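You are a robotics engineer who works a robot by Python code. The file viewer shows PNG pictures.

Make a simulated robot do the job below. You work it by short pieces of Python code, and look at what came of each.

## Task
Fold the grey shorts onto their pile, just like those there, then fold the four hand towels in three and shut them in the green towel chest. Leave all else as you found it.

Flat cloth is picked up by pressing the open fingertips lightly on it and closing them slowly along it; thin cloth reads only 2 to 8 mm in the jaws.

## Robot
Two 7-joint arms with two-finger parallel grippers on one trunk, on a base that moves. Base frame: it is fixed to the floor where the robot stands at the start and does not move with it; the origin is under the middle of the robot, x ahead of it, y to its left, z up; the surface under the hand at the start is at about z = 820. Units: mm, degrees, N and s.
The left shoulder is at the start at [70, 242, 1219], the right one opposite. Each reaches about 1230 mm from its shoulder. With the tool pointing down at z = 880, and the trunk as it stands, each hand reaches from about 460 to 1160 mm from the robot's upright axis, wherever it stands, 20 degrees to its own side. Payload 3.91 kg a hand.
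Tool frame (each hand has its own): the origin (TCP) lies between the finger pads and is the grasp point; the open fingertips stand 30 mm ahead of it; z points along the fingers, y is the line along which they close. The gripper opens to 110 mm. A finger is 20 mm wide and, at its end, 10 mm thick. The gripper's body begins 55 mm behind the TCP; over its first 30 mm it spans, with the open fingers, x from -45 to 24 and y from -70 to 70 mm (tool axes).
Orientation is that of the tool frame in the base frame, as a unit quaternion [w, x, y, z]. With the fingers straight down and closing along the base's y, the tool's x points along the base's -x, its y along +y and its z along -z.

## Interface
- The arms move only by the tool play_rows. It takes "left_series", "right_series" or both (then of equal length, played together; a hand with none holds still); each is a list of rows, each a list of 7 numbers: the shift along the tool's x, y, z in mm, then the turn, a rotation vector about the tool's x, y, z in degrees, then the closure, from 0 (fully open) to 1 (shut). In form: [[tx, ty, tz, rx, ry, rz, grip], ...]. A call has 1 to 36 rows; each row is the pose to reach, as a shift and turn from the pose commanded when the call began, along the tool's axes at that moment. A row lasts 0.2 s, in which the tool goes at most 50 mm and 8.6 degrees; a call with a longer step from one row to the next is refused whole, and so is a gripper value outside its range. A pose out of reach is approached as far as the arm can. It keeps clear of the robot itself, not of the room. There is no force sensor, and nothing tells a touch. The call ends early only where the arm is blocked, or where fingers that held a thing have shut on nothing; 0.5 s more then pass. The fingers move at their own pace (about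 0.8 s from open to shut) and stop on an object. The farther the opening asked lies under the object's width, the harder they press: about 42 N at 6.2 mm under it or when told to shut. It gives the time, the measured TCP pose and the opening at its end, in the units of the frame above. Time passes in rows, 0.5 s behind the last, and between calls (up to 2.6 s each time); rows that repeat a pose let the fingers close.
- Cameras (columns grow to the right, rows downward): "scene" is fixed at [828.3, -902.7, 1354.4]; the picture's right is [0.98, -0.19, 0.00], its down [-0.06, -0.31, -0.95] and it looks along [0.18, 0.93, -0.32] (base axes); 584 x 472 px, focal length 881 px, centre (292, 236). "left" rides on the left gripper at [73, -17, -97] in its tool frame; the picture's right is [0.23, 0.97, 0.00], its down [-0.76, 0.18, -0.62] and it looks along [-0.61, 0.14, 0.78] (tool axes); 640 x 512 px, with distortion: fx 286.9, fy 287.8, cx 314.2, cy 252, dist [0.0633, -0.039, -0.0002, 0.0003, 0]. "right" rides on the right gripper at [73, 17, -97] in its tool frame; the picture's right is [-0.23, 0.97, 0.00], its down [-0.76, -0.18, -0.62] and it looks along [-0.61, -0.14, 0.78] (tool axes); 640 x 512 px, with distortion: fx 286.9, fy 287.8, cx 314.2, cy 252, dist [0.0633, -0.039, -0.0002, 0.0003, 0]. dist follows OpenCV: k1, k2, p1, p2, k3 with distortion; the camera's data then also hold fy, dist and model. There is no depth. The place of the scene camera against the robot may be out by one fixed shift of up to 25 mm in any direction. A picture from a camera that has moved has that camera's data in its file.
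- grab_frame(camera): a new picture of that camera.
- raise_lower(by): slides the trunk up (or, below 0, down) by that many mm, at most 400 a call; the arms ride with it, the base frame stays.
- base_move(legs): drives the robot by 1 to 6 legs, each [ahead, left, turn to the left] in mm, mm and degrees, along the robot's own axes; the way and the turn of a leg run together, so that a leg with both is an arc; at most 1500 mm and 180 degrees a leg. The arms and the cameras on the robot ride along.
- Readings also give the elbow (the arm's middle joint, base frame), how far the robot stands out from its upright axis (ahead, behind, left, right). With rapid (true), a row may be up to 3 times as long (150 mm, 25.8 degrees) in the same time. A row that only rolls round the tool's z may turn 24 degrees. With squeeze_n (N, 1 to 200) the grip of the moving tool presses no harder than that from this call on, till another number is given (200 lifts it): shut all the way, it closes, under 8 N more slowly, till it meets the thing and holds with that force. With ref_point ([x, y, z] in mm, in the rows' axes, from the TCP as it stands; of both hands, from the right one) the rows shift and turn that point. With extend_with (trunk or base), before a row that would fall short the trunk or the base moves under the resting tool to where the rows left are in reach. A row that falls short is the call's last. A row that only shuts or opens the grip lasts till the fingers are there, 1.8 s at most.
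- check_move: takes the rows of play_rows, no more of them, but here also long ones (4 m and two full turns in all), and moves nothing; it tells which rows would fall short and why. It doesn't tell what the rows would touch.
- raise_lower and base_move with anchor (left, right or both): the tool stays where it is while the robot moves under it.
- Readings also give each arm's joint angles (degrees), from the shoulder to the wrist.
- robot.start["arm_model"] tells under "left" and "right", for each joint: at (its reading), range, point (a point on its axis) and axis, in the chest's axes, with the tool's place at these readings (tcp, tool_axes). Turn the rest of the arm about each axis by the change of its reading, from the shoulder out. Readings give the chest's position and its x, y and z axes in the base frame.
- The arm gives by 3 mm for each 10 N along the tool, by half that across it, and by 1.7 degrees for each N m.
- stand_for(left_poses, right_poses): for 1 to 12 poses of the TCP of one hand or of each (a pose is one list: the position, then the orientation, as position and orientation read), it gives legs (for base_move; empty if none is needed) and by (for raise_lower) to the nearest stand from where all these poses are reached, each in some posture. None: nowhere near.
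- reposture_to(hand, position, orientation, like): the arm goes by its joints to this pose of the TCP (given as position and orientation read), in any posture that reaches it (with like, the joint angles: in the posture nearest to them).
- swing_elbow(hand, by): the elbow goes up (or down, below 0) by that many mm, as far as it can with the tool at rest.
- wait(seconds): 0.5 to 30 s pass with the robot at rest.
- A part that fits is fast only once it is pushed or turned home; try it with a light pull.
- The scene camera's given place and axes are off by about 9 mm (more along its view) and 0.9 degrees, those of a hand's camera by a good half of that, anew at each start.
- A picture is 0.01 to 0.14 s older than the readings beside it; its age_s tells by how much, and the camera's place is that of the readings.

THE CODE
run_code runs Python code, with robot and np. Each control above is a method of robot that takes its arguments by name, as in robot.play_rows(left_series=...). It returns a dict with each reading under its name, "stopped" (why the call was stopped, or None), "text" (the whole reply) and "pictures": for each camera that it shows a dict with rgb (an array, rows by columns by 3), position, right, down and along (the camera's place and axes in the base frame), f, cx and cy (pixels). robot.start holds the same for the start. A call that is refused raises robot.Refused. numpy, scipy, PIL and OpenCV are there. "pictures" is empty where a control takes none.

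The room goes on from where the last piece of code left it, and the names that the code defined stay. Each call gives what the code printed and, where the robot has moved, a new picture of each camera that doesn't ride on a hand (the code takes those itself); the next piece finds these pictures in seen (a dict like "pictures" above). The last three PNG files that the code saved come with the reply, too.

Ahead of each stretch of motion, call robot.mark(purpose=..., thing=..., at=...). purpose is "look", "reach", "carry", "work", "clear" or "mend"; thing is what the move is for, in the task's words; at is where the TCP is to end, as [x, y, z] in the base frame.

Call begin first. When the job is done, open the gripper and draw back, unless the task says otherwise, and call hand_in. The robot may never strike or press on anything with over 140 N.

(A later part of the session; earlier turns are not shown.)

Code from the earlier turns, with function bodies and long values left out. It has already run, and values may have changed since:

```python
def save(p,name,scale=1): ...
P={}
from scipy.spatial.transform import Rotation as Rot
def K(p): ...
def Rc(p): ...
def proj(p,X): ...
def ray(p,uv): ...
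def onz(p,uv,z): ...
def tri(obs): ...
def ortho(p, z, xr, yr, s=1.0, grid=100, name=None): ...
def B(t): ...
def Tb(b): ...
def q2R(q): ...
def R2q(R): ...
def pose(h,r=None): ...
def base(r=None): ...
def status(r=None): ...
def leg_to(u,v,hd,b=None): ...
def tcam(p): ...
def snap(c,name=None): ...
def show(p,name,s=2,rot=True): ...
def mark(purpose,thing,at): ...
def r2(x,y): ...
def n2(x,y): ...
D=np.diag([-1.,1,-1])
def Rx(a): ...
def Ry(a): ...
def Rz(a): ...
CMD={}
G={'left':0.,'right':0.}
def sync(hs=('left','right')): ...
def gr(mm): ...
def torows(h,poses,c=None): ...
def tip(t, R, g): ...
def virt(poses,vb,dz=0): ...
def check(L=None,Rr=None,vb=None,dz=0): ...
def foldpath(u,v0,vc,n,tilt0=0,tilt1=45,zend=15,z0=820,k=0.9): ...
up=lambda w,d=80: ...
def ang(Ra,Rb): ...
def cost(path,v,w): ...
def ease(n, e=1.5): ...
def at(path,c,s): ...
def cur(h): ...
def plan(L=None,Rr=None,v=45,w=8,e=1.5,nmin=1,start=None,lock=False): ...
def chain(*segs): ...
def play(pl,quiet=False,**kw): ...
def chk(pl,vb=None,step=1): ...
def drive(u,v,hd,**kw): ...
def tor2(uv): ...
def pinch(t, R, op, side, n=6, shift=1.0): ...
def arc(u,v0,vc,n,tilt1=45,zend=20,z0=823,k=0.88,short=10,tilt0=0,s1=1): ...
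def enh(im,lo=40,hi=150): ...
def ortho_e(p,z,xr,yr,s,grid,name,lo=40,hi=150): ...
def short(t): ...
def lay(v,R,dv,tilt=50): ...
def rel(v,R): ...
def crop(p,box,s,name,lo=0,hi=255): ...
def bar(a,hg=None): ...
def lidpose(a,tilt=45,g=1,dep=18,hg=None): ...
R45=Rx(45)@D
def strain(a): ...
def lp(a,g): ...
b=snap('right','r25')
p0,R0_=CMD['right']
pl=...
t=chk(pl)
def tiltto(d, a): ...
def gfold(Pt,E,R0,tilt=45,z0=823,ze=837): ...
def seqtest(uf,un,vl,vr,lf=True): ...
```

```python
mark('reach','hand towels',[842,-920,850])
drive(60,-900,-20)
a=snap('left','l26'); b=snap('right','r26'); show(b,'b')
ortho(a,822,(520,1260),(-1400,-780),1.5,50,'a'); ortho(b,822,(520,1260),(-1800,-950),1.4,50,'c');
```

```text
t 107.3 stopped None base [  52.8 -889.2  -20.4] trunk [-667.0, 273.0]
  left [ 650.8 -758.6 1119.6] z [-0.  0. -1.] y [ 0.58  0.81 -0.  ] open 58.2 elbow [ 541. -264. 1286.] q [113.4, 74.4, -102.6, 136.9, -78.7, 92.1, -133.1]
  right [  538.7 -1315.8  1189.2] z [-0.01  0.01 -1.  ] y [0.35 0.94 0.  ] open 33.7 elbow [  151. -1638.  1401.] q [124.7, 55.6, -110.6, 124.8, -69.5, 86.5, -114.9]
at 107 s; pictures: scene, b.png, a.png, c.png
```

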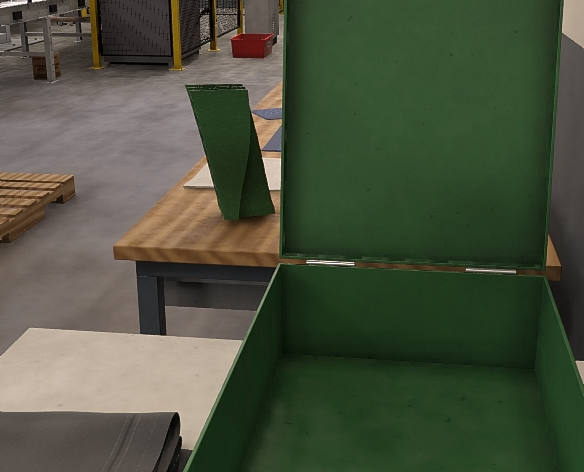

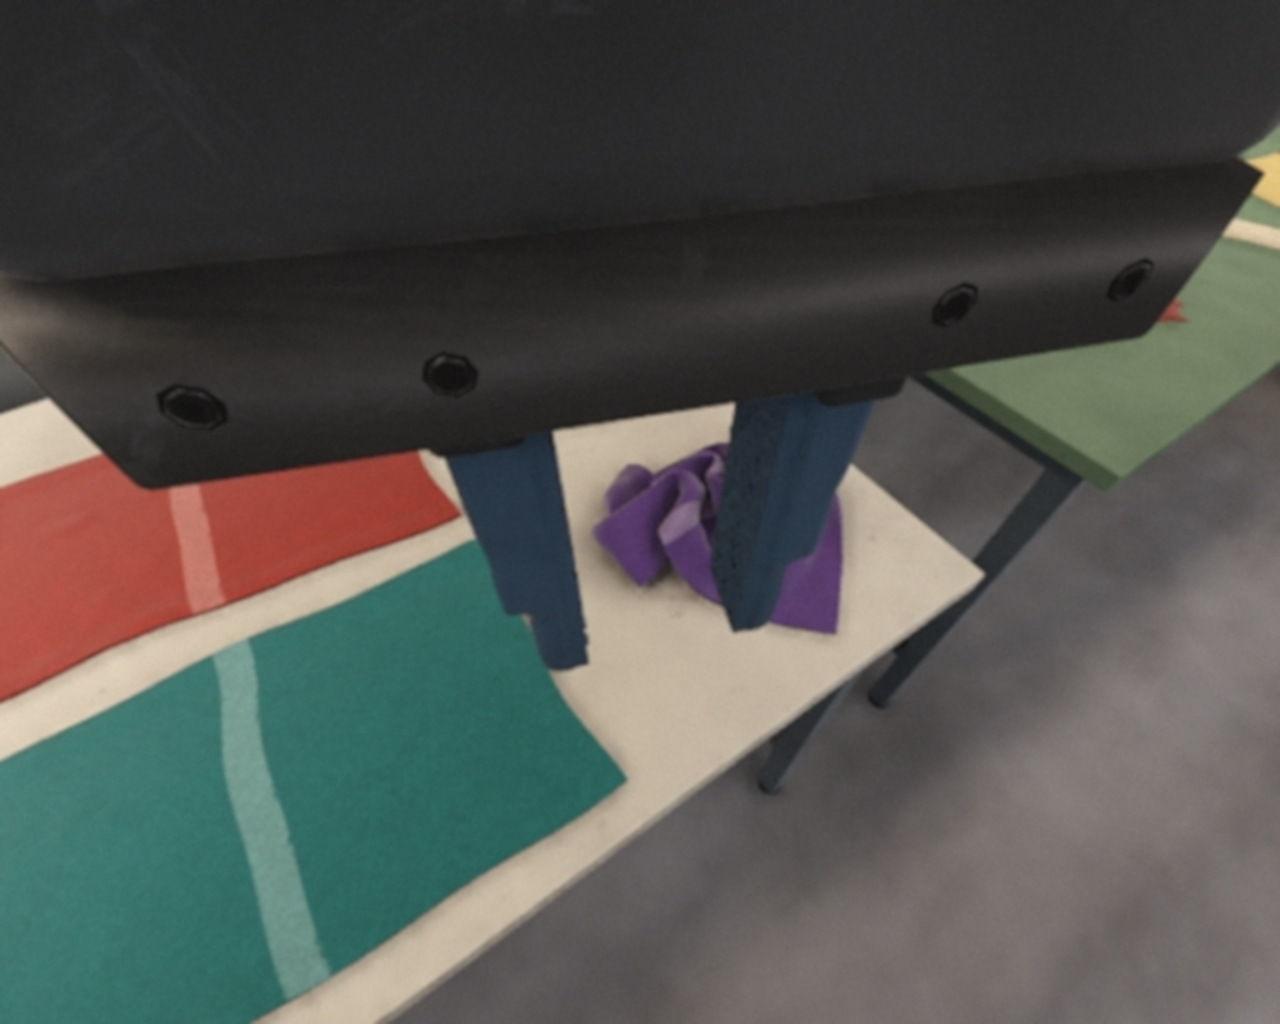

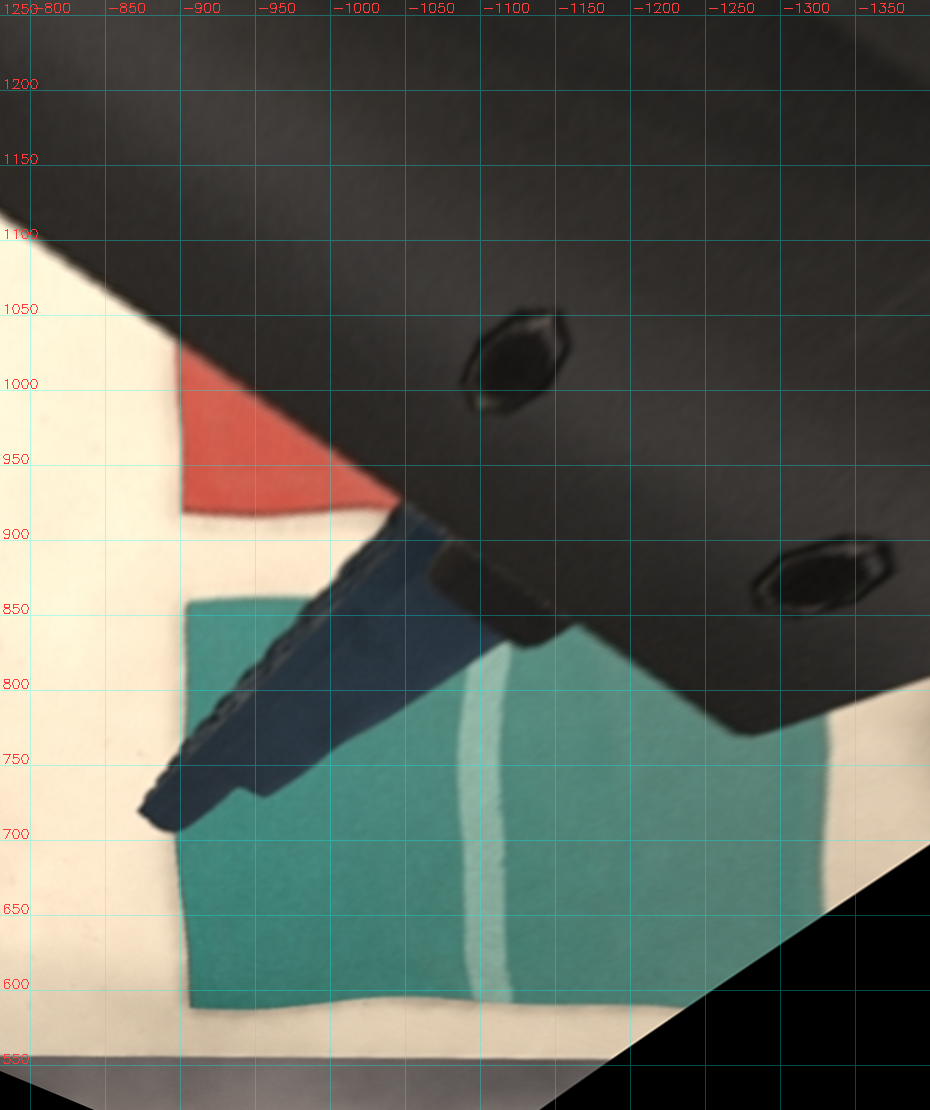

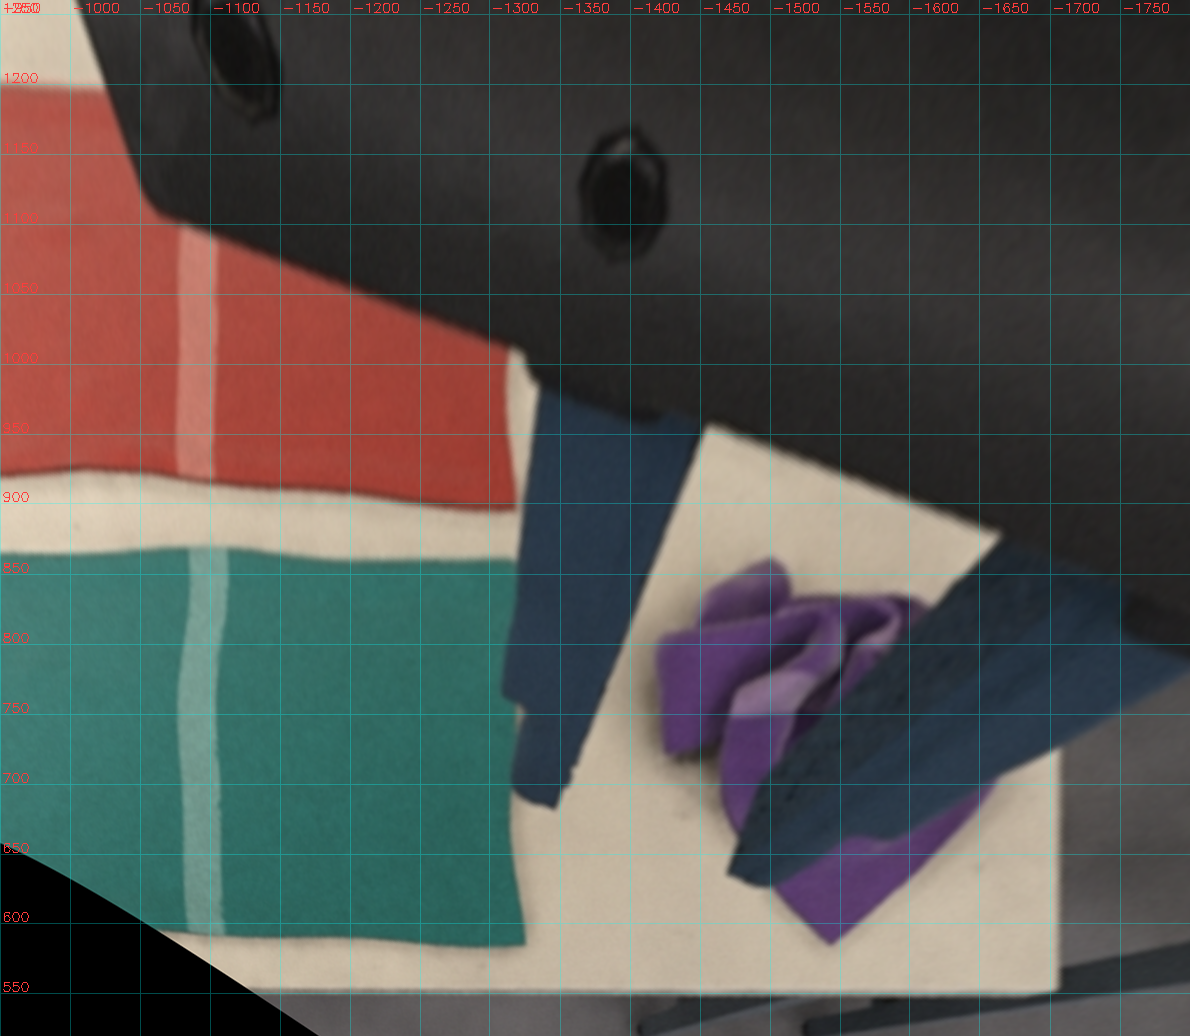

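```python
def edgepinch(hands,op=32,z=820.,inset=5,hover=50,via=None,n=5):
    # hands: {hand:(point on the edge (u,v), inward unit vector, R)}; returns the plan and the grasp points
    g=gr(op); a={};b={};c={};E={}
    for h,(e,d,R) in hands.items():
        k='L' if h=='left' else 'Rr'; e=np.array(e,float); d=np.array(d,float); m=e+d*(inset+op/2)
        a[k]=(via or {}).get(h,[])+[tip([*m,z+hover],R,g)]; b[k]=[tip([*m,z+10],R,g)]; c[k]=[tip([*m,z],R,g)]
        E[h]=m+d*(op-6)/2
    pl=chain(dict(v=45,**a),dict(v=20,e=0,**b),dict(v=5.1,e=0,**c))
    for h,(e,d,R) in hands.items():
        m=np.array(e,float)+np.array(d,float)*(inset+op/2); side=np.sign(R[:2,1]@np.array(d,float))
        pl[h]+=pinch([*m,z],R,op,side,n=n)
    return pl,E
pl,E=edgepinch({'left':((843,-904),(0,-1),D),'right':((606,-905.5),(0,-1),D)})
t=chk(pl);print(t,len(pl['left']),E)
if t.startswith('every'):
    mark('reach','hand towels',pl['left'][-1][0])
    play(pl)
    a=snap('left','l27'); show(a,'a'); b=snap('right','r27'); show(b,'b')
```

```text
every row is in reach 23 {'left': array([ 843., -938.]), 'right': array([ 606. , -939.5])}
t 112.2 stopped None base [  52.9 -888.8  -20.4] trunk [-667.0, 273.0]
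  left [ 843.9 -935.5  853.9] z [-0. -0. -1.] y [ 0.  1. -0.] open 8.8 elbow [ 707. -481. 1219.] q [91.3, 46.1, -110.7, 104.0, -94.5, 70.5, -101.2]
  right [ 608.5 -936.2  853.4] z [ 0.  0. -1.] y [0. 1. 0.] open 8.8 elbow [  521. -1375.  1275.] q [97.3, 9.0, -117.3, 114.9, -95.2, 63.3, -95.0]
at 112 s; pictures: scene, a.png, b.png
```

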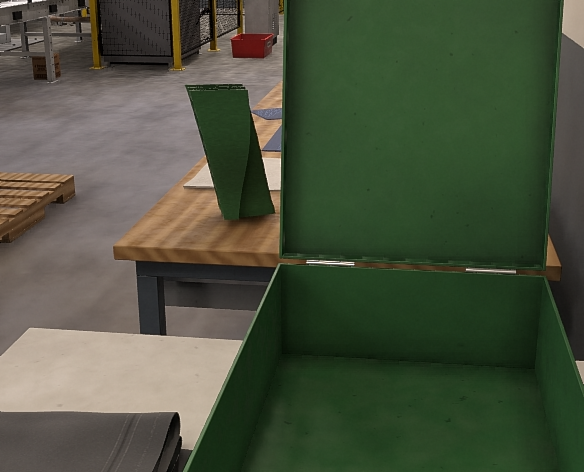

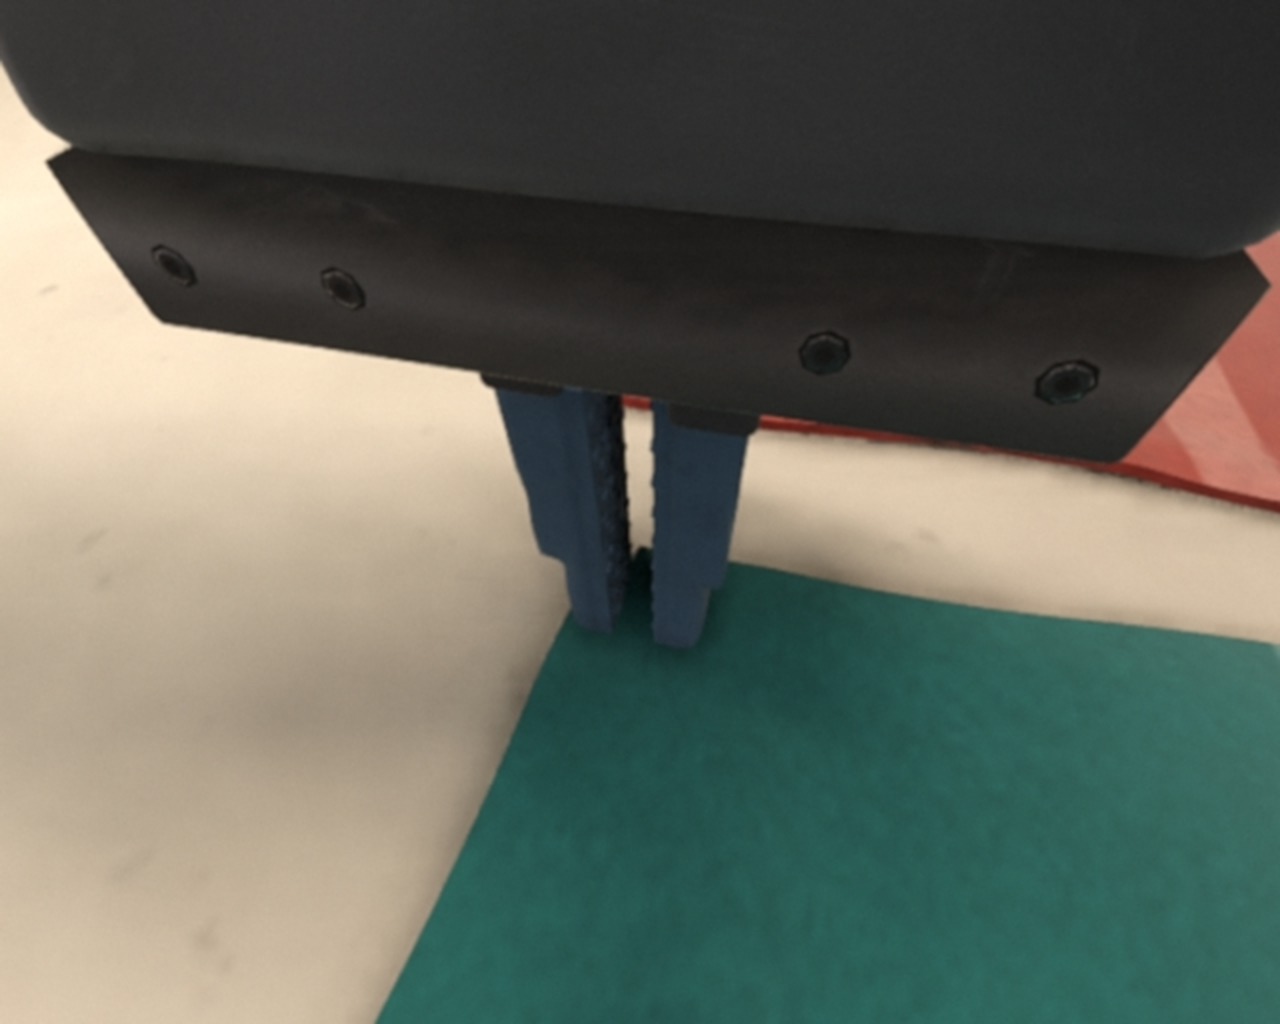

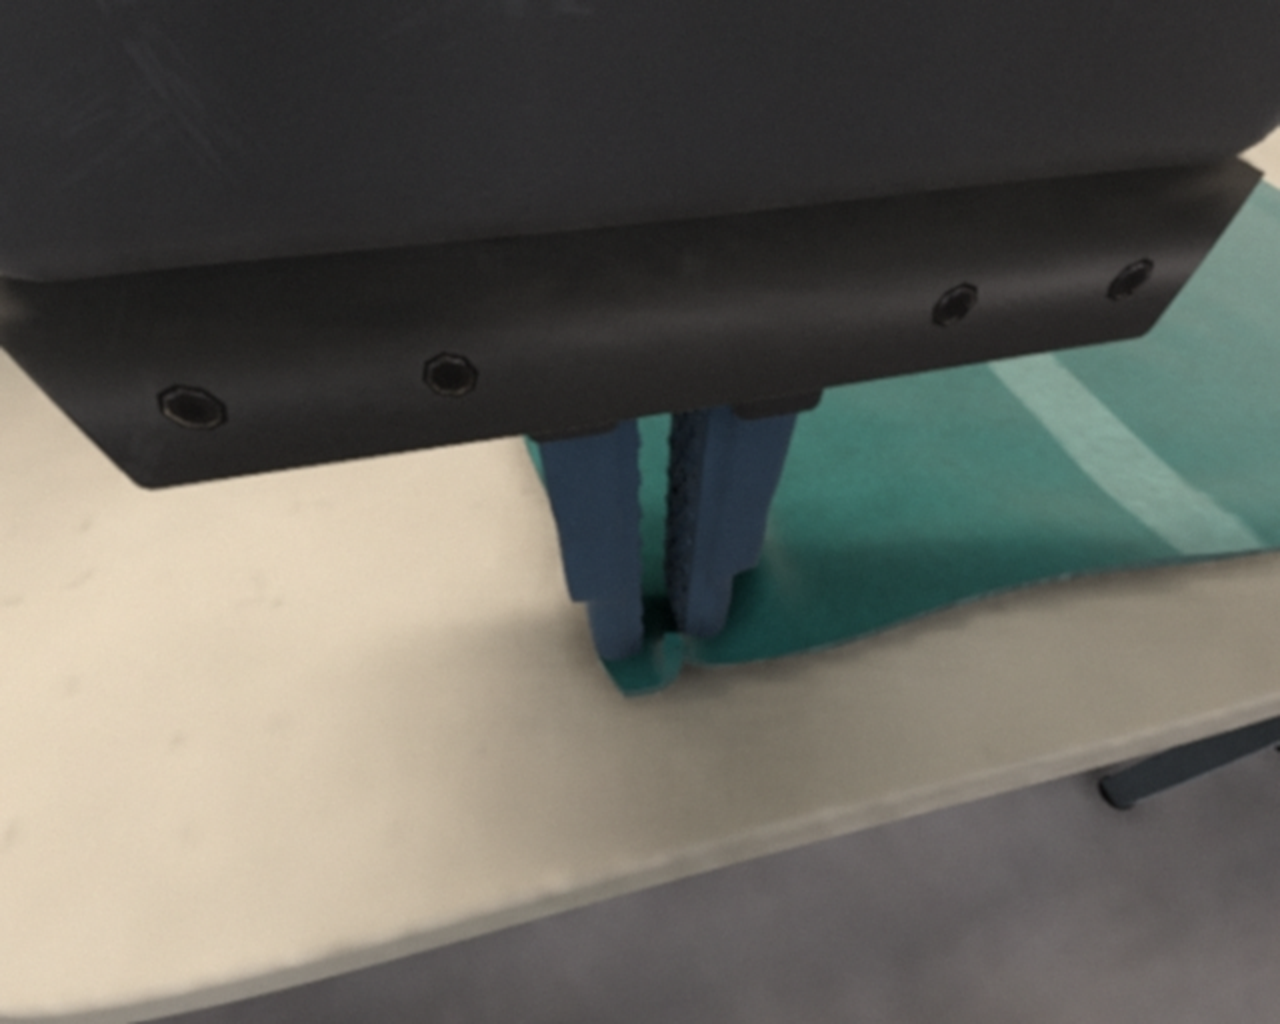

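```python
FL=gfold([843,-937],[841,-1146],D,ze=839); FR=gfold([607,-938],[608,-1147],D,ze=839)
mark('work','hand towels',FL[-1][0])
play(plan(L=[tip([843,-947,850],D,1)],Rr=[tip([607,-948,850],D,1)],v=15))
a=snap('left','l28'); show(a,'a'); b=snap('right','r28'); show(b,'b')
```

```text
t 114.2 stopped None base [  52.9 -888.8  -20.4] trunk [-667.0, 273.0]
  left [ 843.6 -945.5  879.4] z [-0.01 -0.   -1.  ] y [ 0.  1. -0.] open 2.8 elbow [ 708. -484. 1230.] q [92.7, 45.9, -109.5, 104.7, -93.0, 72.4, -100.8]
  right [ 608.  -947.   879.4] z [ 0. -0. -1.] y [ 0.  1. -0.] open 8.4 elbow [  512. -1388.  1293.] q [99.2, 10.7, -115.9, 116.5, -93.2, 64.6, -95.8]
at 114 s; pictures: scene, a.png, b.png
```

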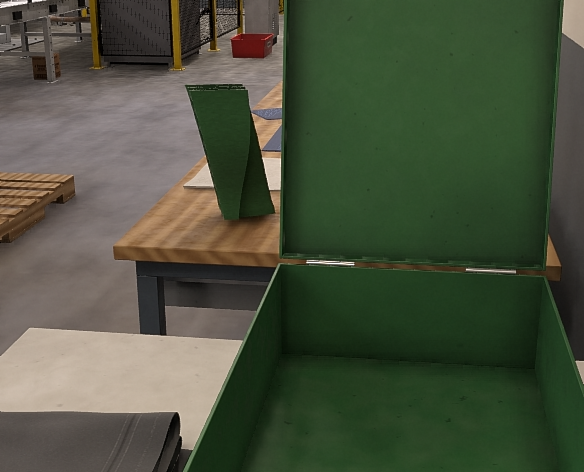

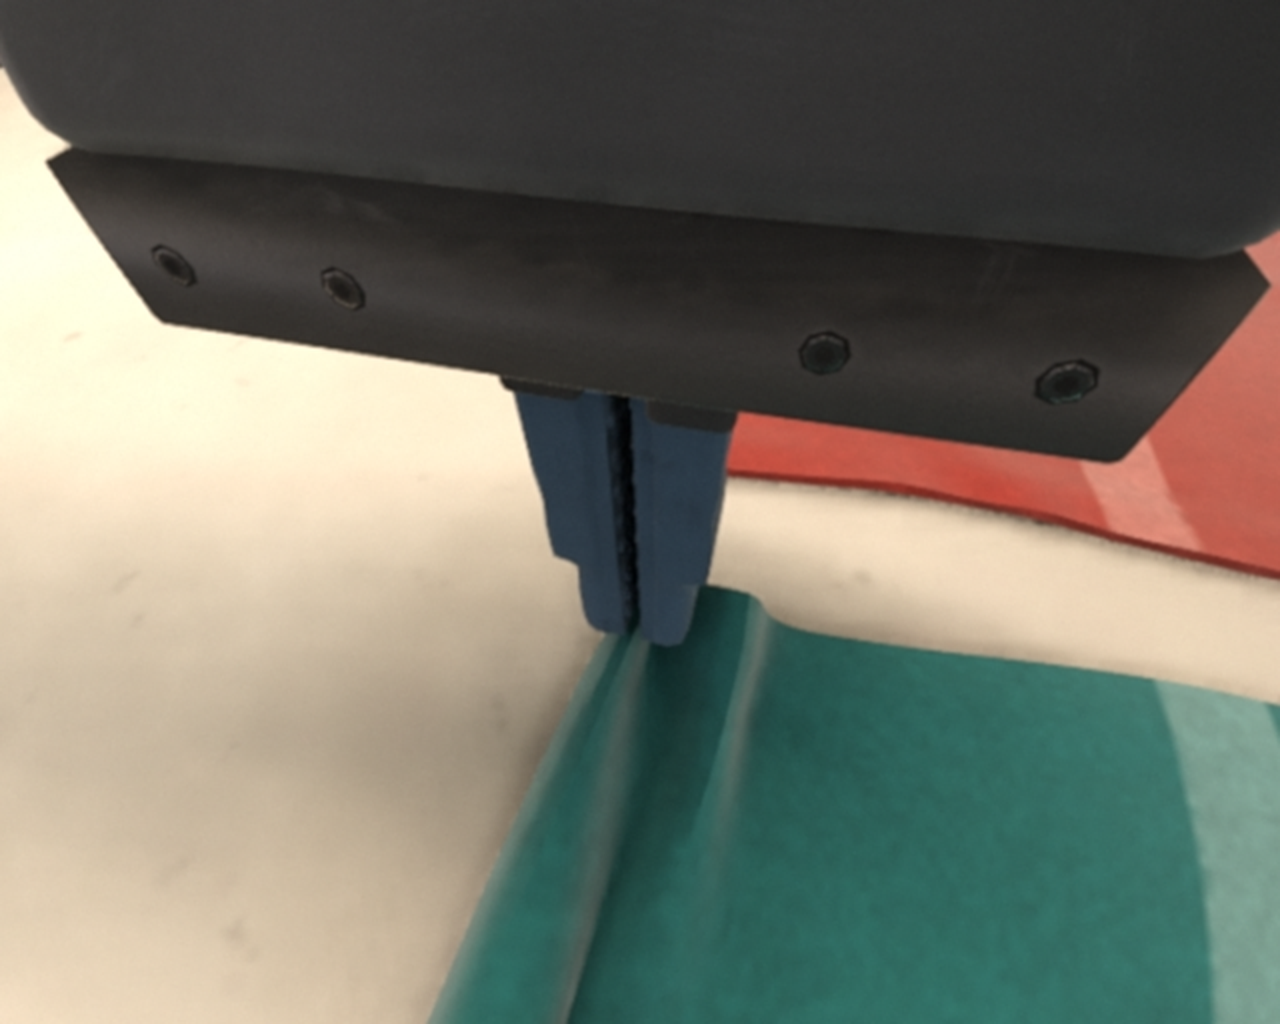

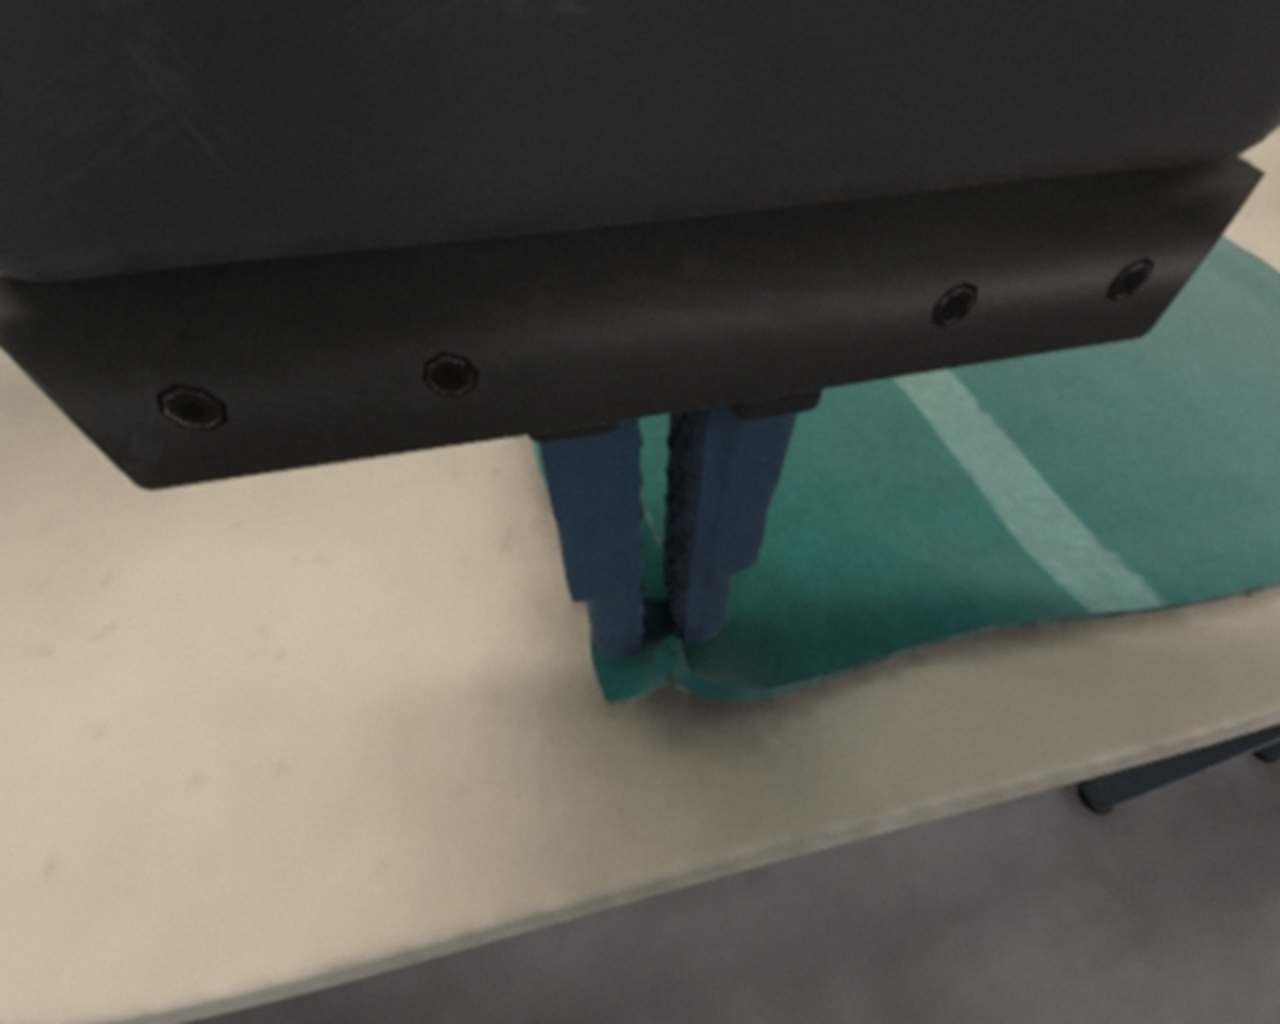

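```python
pl=plan(L=FL[1:],Rr=FR[1:],v=22,lock=True)
t=chk(pl);print(t,len(pl['left']))
play(pl)
a=snap('left','l29'); show(a,'a'); b=snap('right','r29'); show(b,'b')
```

```text
every row is in reach 14
!! time_s: 117.9
left_position: [411.9, -1379.3, 859.9]
left_orientation: [0.068, 0.153, 0.911, 0.377]
left_opening: 2.4
left_joint angles: [92.0, 5.0, -120.0, 68.7, -84.2, 107.2, -98.8]
left_elbow: [397.0, -1047.0, 1221.0]
right_position: [192.1, -1304.1, 859.3]
right_orientation: [0.061, 0.154, 0.912, 0.376]
right_opening: 0.0
right_joint angles: [80.6, 48.8, -103.8, 114.7, -64.2, 45.4, -153.6]
right_elbow: [-292.0, -1623.0, 1150.0]
left joints allow a turn about the tool's z of: [70.0, -270.0]
right joints allow a turn about the tool's z of: [360.0, -20.0]
trunk travel left (down, up): [-666.0, 274.0]
robot x, y, heading: [-240.9, -857.2, -39.5]
stands out: [940.0, 270.0, 350.0, 720.0]
chest position: [-230.3, -867.5, 1220.3]
chest axes: [[0.7714, -0.6363, -0.0109], [0.6364, 0.7714, 0.0027], [0.0067, -0.009, 0.9999]]
stopped in row 14 (right hand): the held thing left the tool; the commanded pose is now the measured one
t 117.9 stopped stopped in row 14 (right hand): the held thing left the tool; the commanded pose is now the measured one base [  52.9 -888.8  -20.4] trunk [-666.0, 274.0]
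  left [  840.6 -1168.6   859.9] z [ 0.01  0.71 -0.71] y [-0.    0.71  0.71] open 2.4 elbow [ 718. -859. 1221.] q [92.0, 5.0, -120.0, 68.7, -84.2, 107.2, -98.8]
  right [  608.2 -1169.4   859.3] z [-0.    0.7  -0.71] y [0.   0.71 0.7 ] open 0.0 elbow [  255. -1629.  1150.] q [80.6, 48.8, -103.8, 114.7, -64.2, 45.4, -153.6]
Traceback (most recent call last):
  File "code44", line 4, in <module>
    play(pl)
    ~~~~^^^^
  File "code7", line 42, in play
    print('!!',r['text']); sync(list(pl)); status(); raise RuntimeError('stopped')
                                                     ^^^^^^^^^^^^^^^^^^^^^^^^^^^^^
RuntimeError: stopped
at 118 s; pictures: scene
```

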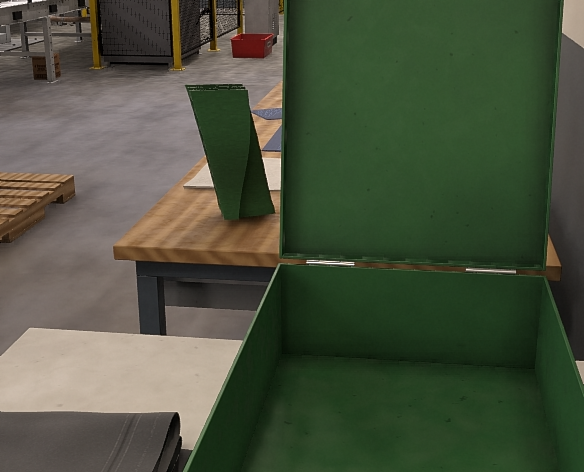

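```python
G['left']=G['right']=1.
a=snap('left','l29'); show(a,'a'); b=snap('right','r29'); show(b,'b'); ortho(b,826,(540,900),(-1340,-940),2.5,20,'c');
```

```text
at 118 s; pictures: a.png, b.png, c.png
```

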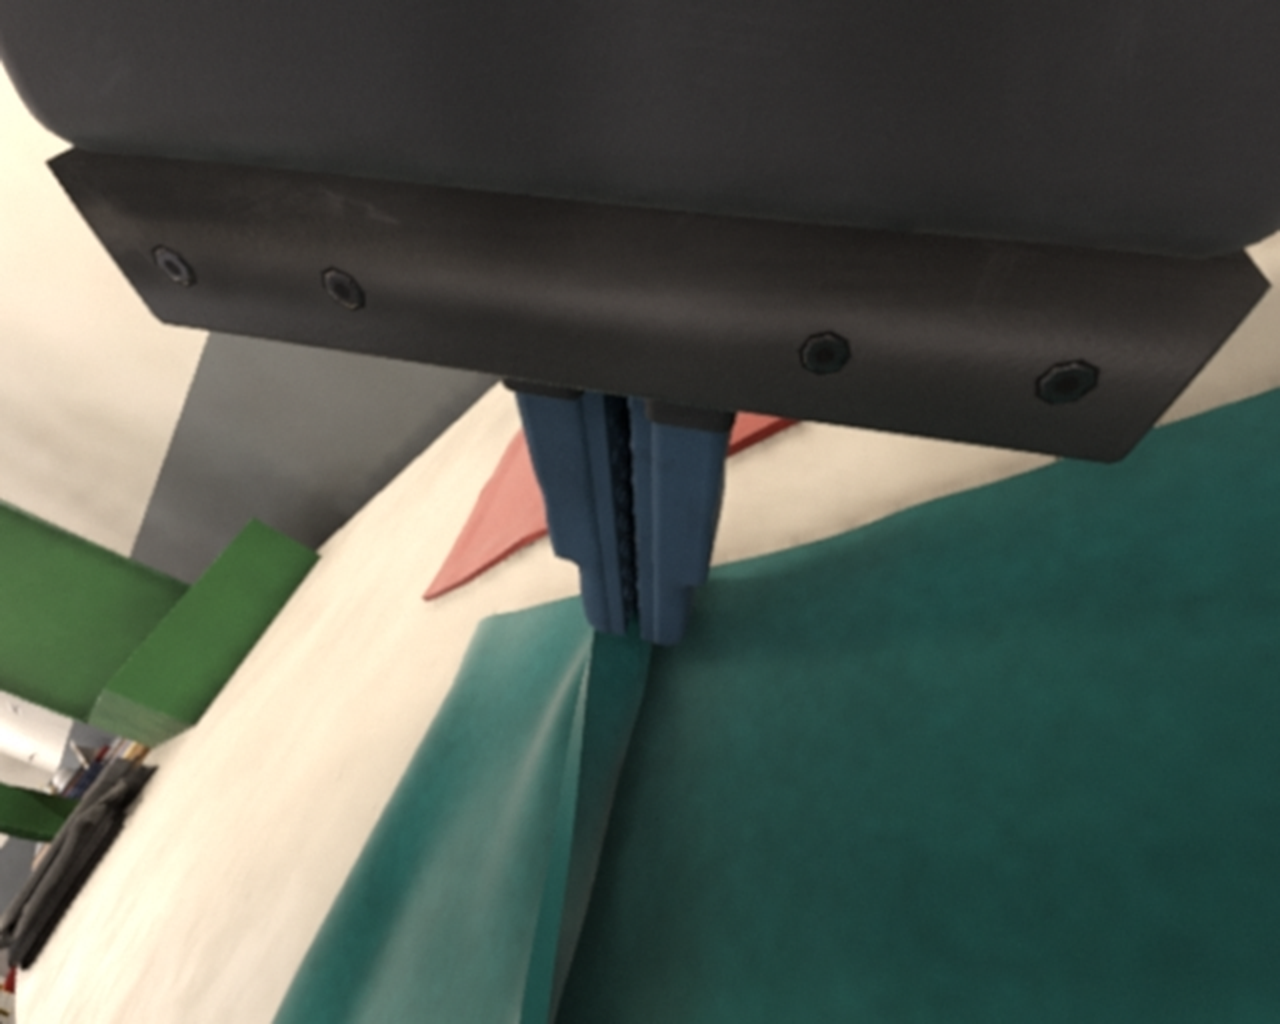

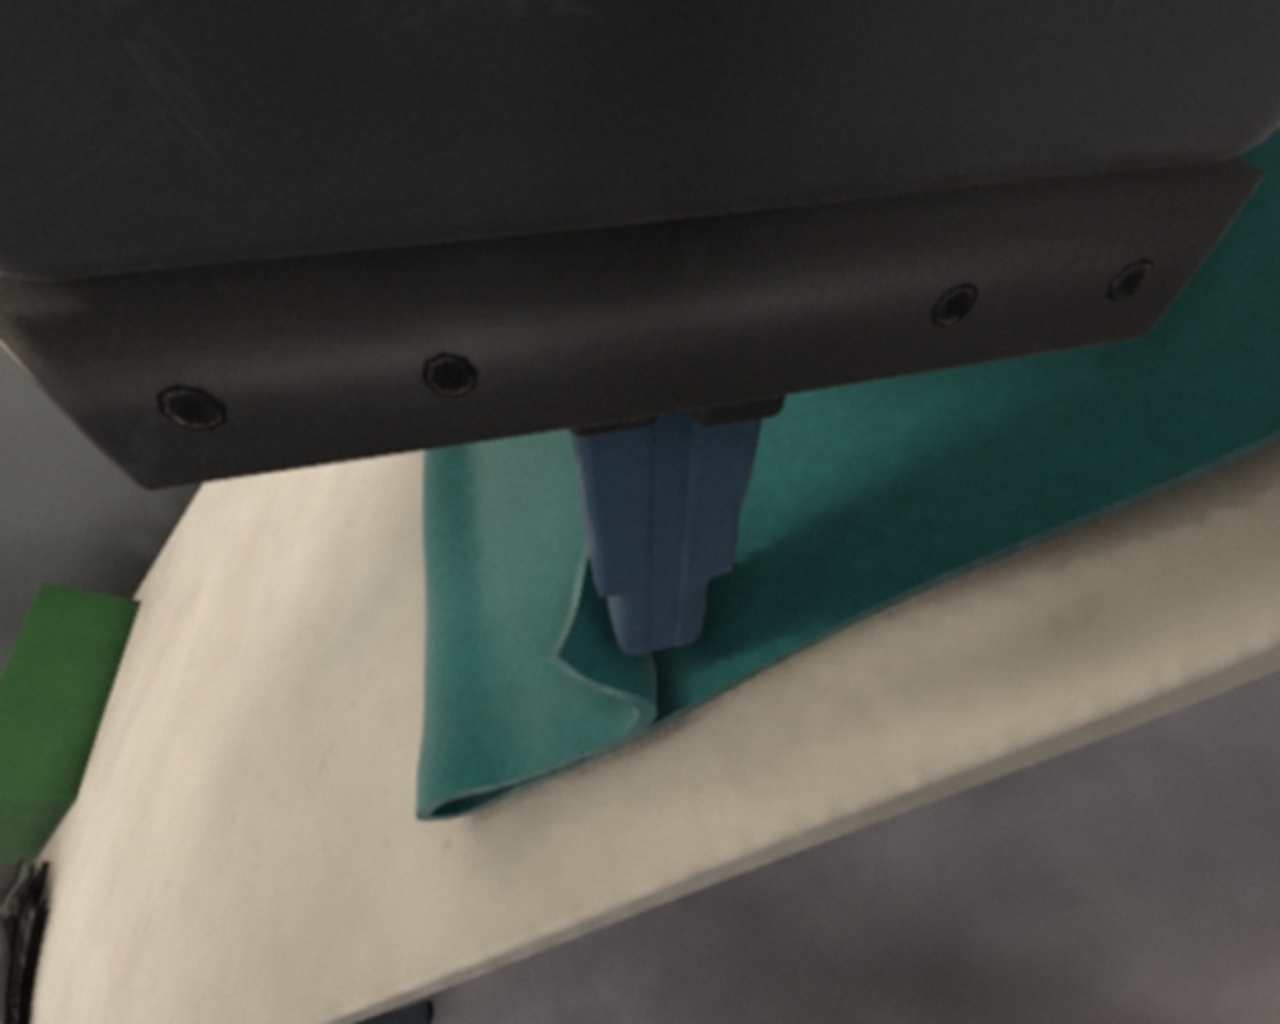

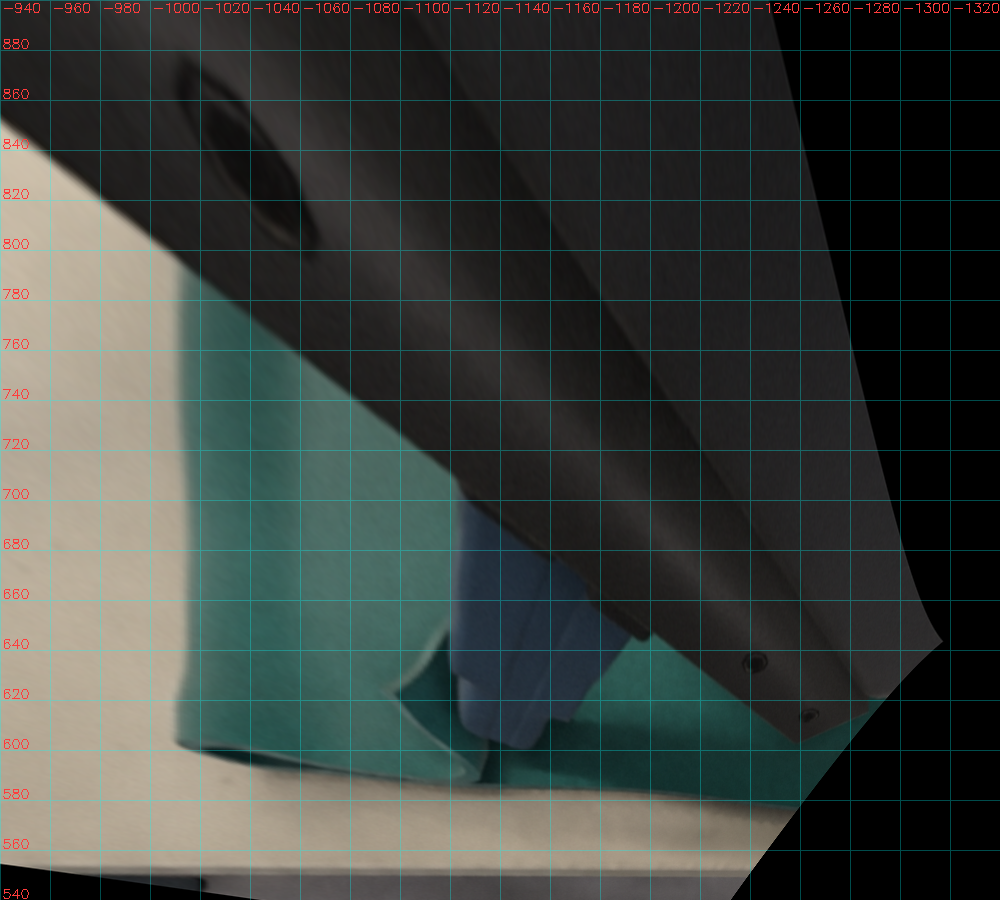

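```python
g=gr(44)
pl=chain(dict(L=[tip([841,-1143,845],R45,gr(16))],Rr=[tip([608,-1150,841],R45,1)],nmin=2,e=0),
  dict(L=[tip([841,-1190,868],Rx(38)@D,gr(24)),tip([841,-1260,950],Rx(12)@D,g),tip([840,-1290,960],D,g)],Rr=[tip([608,-1192,866],Rx(38)@D,gr(12)),tip([606,-1260,950],Rx(12)@D,g),tip([604,-1290,960],D,g)],v=35,lock=True))
t=chk(pl);print(t,len(pl['left']))
if t.startswith('every'):
    mark('clear','hand towels',pl['left'][-1][0])
    play(pl)
    a=snap('left','l30'); show(a,'a'); b=snap('right','r30'); show(b,'b'); ortho(b,826,(540,900),(-1380,-980),2.5,20,'c');
```

```text
every row is in reach 10
t 121.2 stopped None base [  52.9 -888.8  -20.4] trunk [-666.0, 274.0]
  left [  840.1 -1287.3   990.8] z [ 0.  0. -1.] y [0. 1. 0.] open 44.4 elbow [ 735. -793. 1260.] q [94.9, 12.6, -100.9, 76.5, -83.6, 81.2, -96.7]
  right [  604.7 -1287.4   990. ] z [ 0.  0. -1.] y [-0.  1.  0.] open 44.0 elbow [  254. -1626.  1313.] q [106.1, 48.3, -113.1, 121.3, -87.1, 75.0, -129.9]
at 121 s; pictures: scene, a.png, b.png, c.png
```

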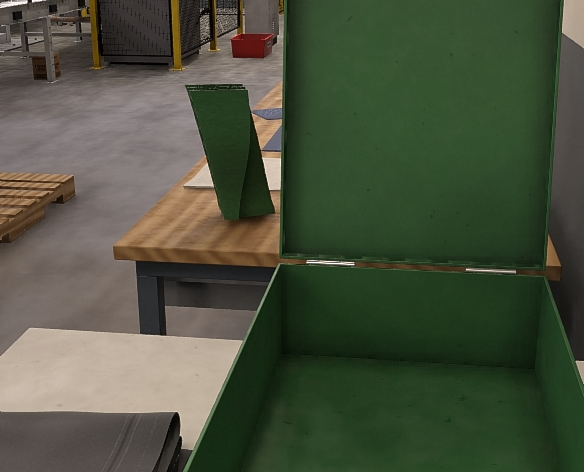

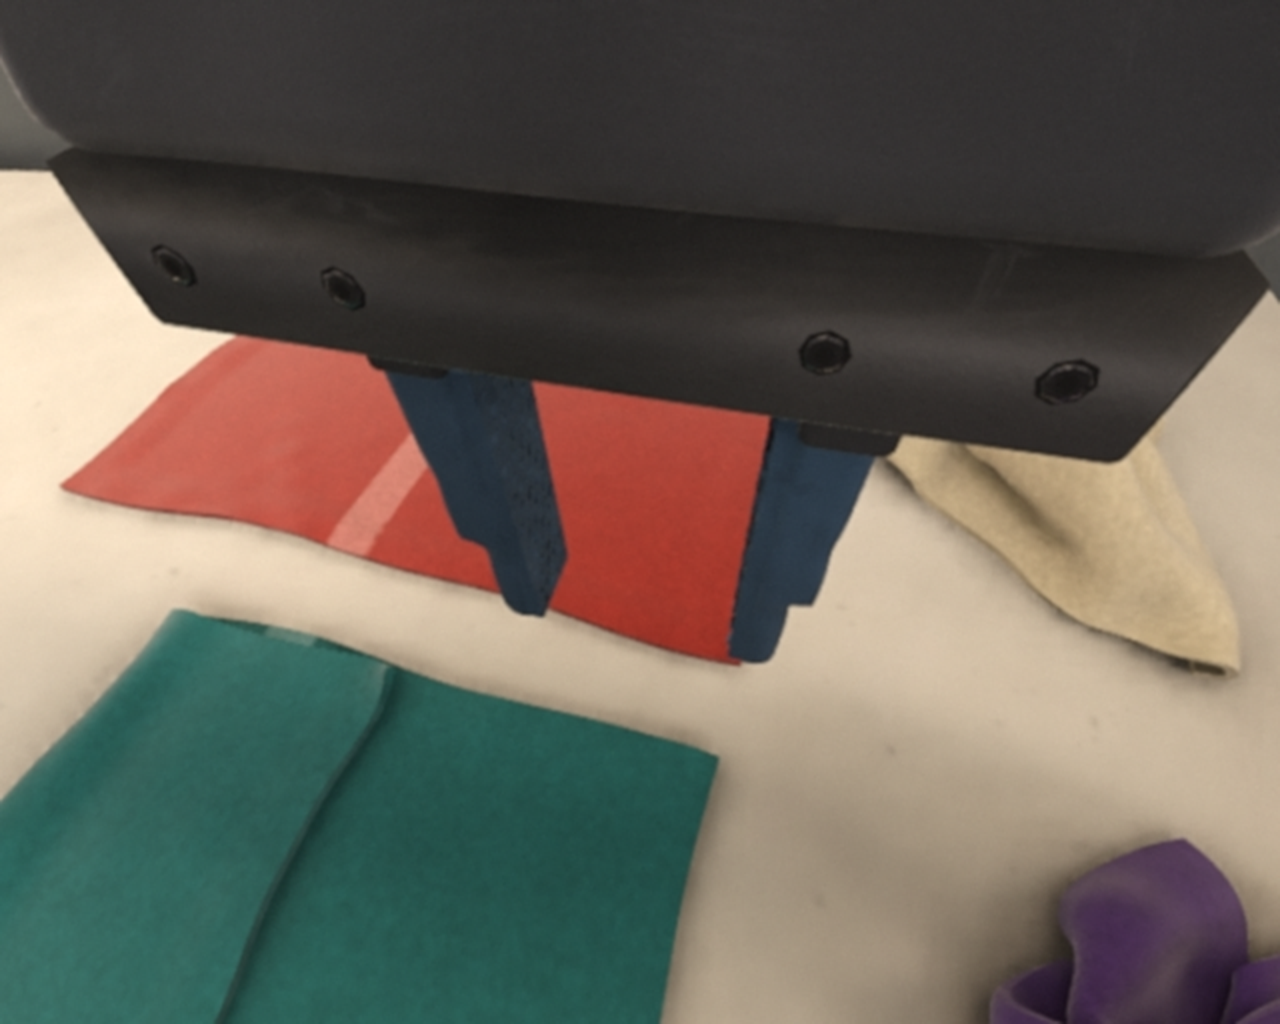

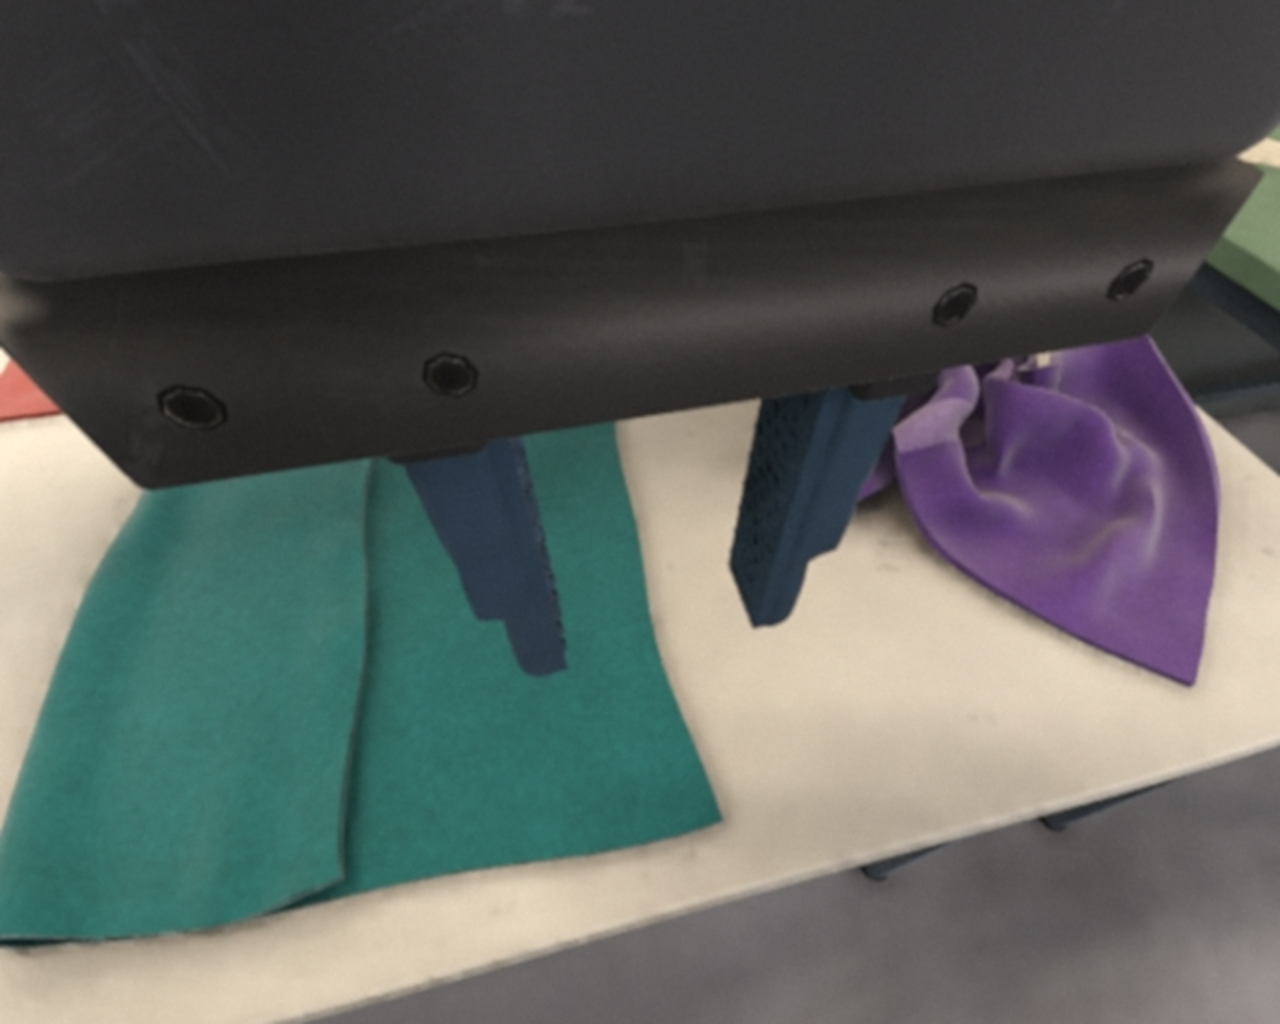

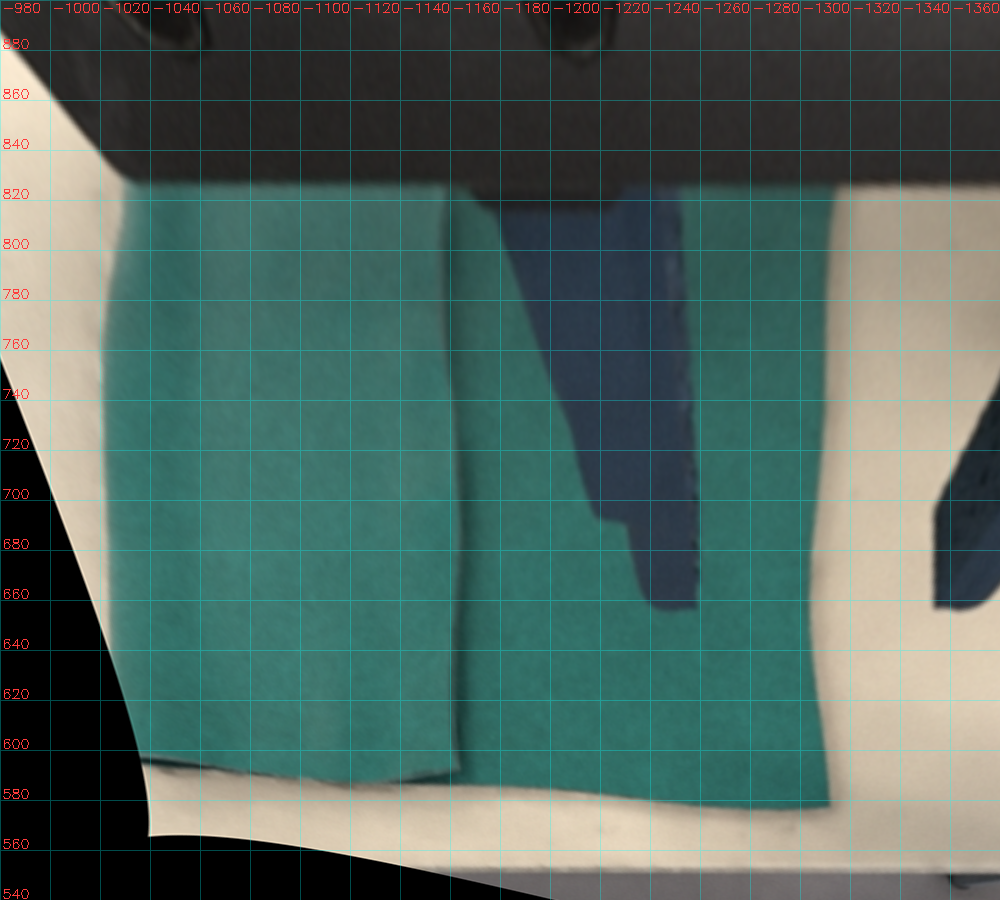

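```python
print(onz(P['l30'],[r2(718,757),r2(662,1020),r2(385,665),r2(220,1020)],824),onz(P['l30'],[r2(177,609)],833),onz(P['r30'],[r2(722,820)],824))
fr=onz(P['l30'],[r2(718,757)],824)[0]; nr=onz(P['r30'],[r2(722,820)],824)[0]
pl,E=edgepinch({'left':((fr[0]-18,fr[1]+1),(0,1),D),'right':((nr[0]+18,nr[1]+1),(0,1),D)},op=44,z=821,inset=4,hover=40,n=6)
t=chk(pl);print(t,len(pl['left']),E)
if t.startswith('every'):
    mark('reach','hand towels',pl['left'][-1][0])
    play(pl)
    a=snap('left','l31'); show(a,'a'); b=snap('right','r31'); show(b,'b')
```

```text
[[  850.2 -1315.2   824. ]
 [  761.1 -1309.2   824. ]
 [  857.1 -1151.    824. ]
 [  726.2 -1161.2   824. ]] [[  858.9 -1041.8   833. ]] [[  578.1 -1311.8   824. ]]
every row is in reach 15 {'left': array([  832.2, -1269.2]), 'right': array([  596.1, -1265.8])}
t 124.7 stopped None base [  52.9 -888.8  -20.4] trunk [-666.0, 274.0]
  left [  831.5 -1267.3   854.2] z [ 0.   -0.01 -1.  ] y [ 0.    1.   -0.01] open 6.6 elbow [ 736. -787. 1191.] q [87.7, 13.3, -105.5, 76.9, -89.1, 73.3, -95.9]
  right [  597.2 -1263.5   853.5] z [ 0. -0. -1.] y [ 0.  1. -0.] open 5.9 elbow [  297. -1614.  1249.] q [96.2, 44.2, -118.0, 119.4, -99.0, 67.3, -124.2]
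at 125 s; pictures: scene, a.png, b.png
```

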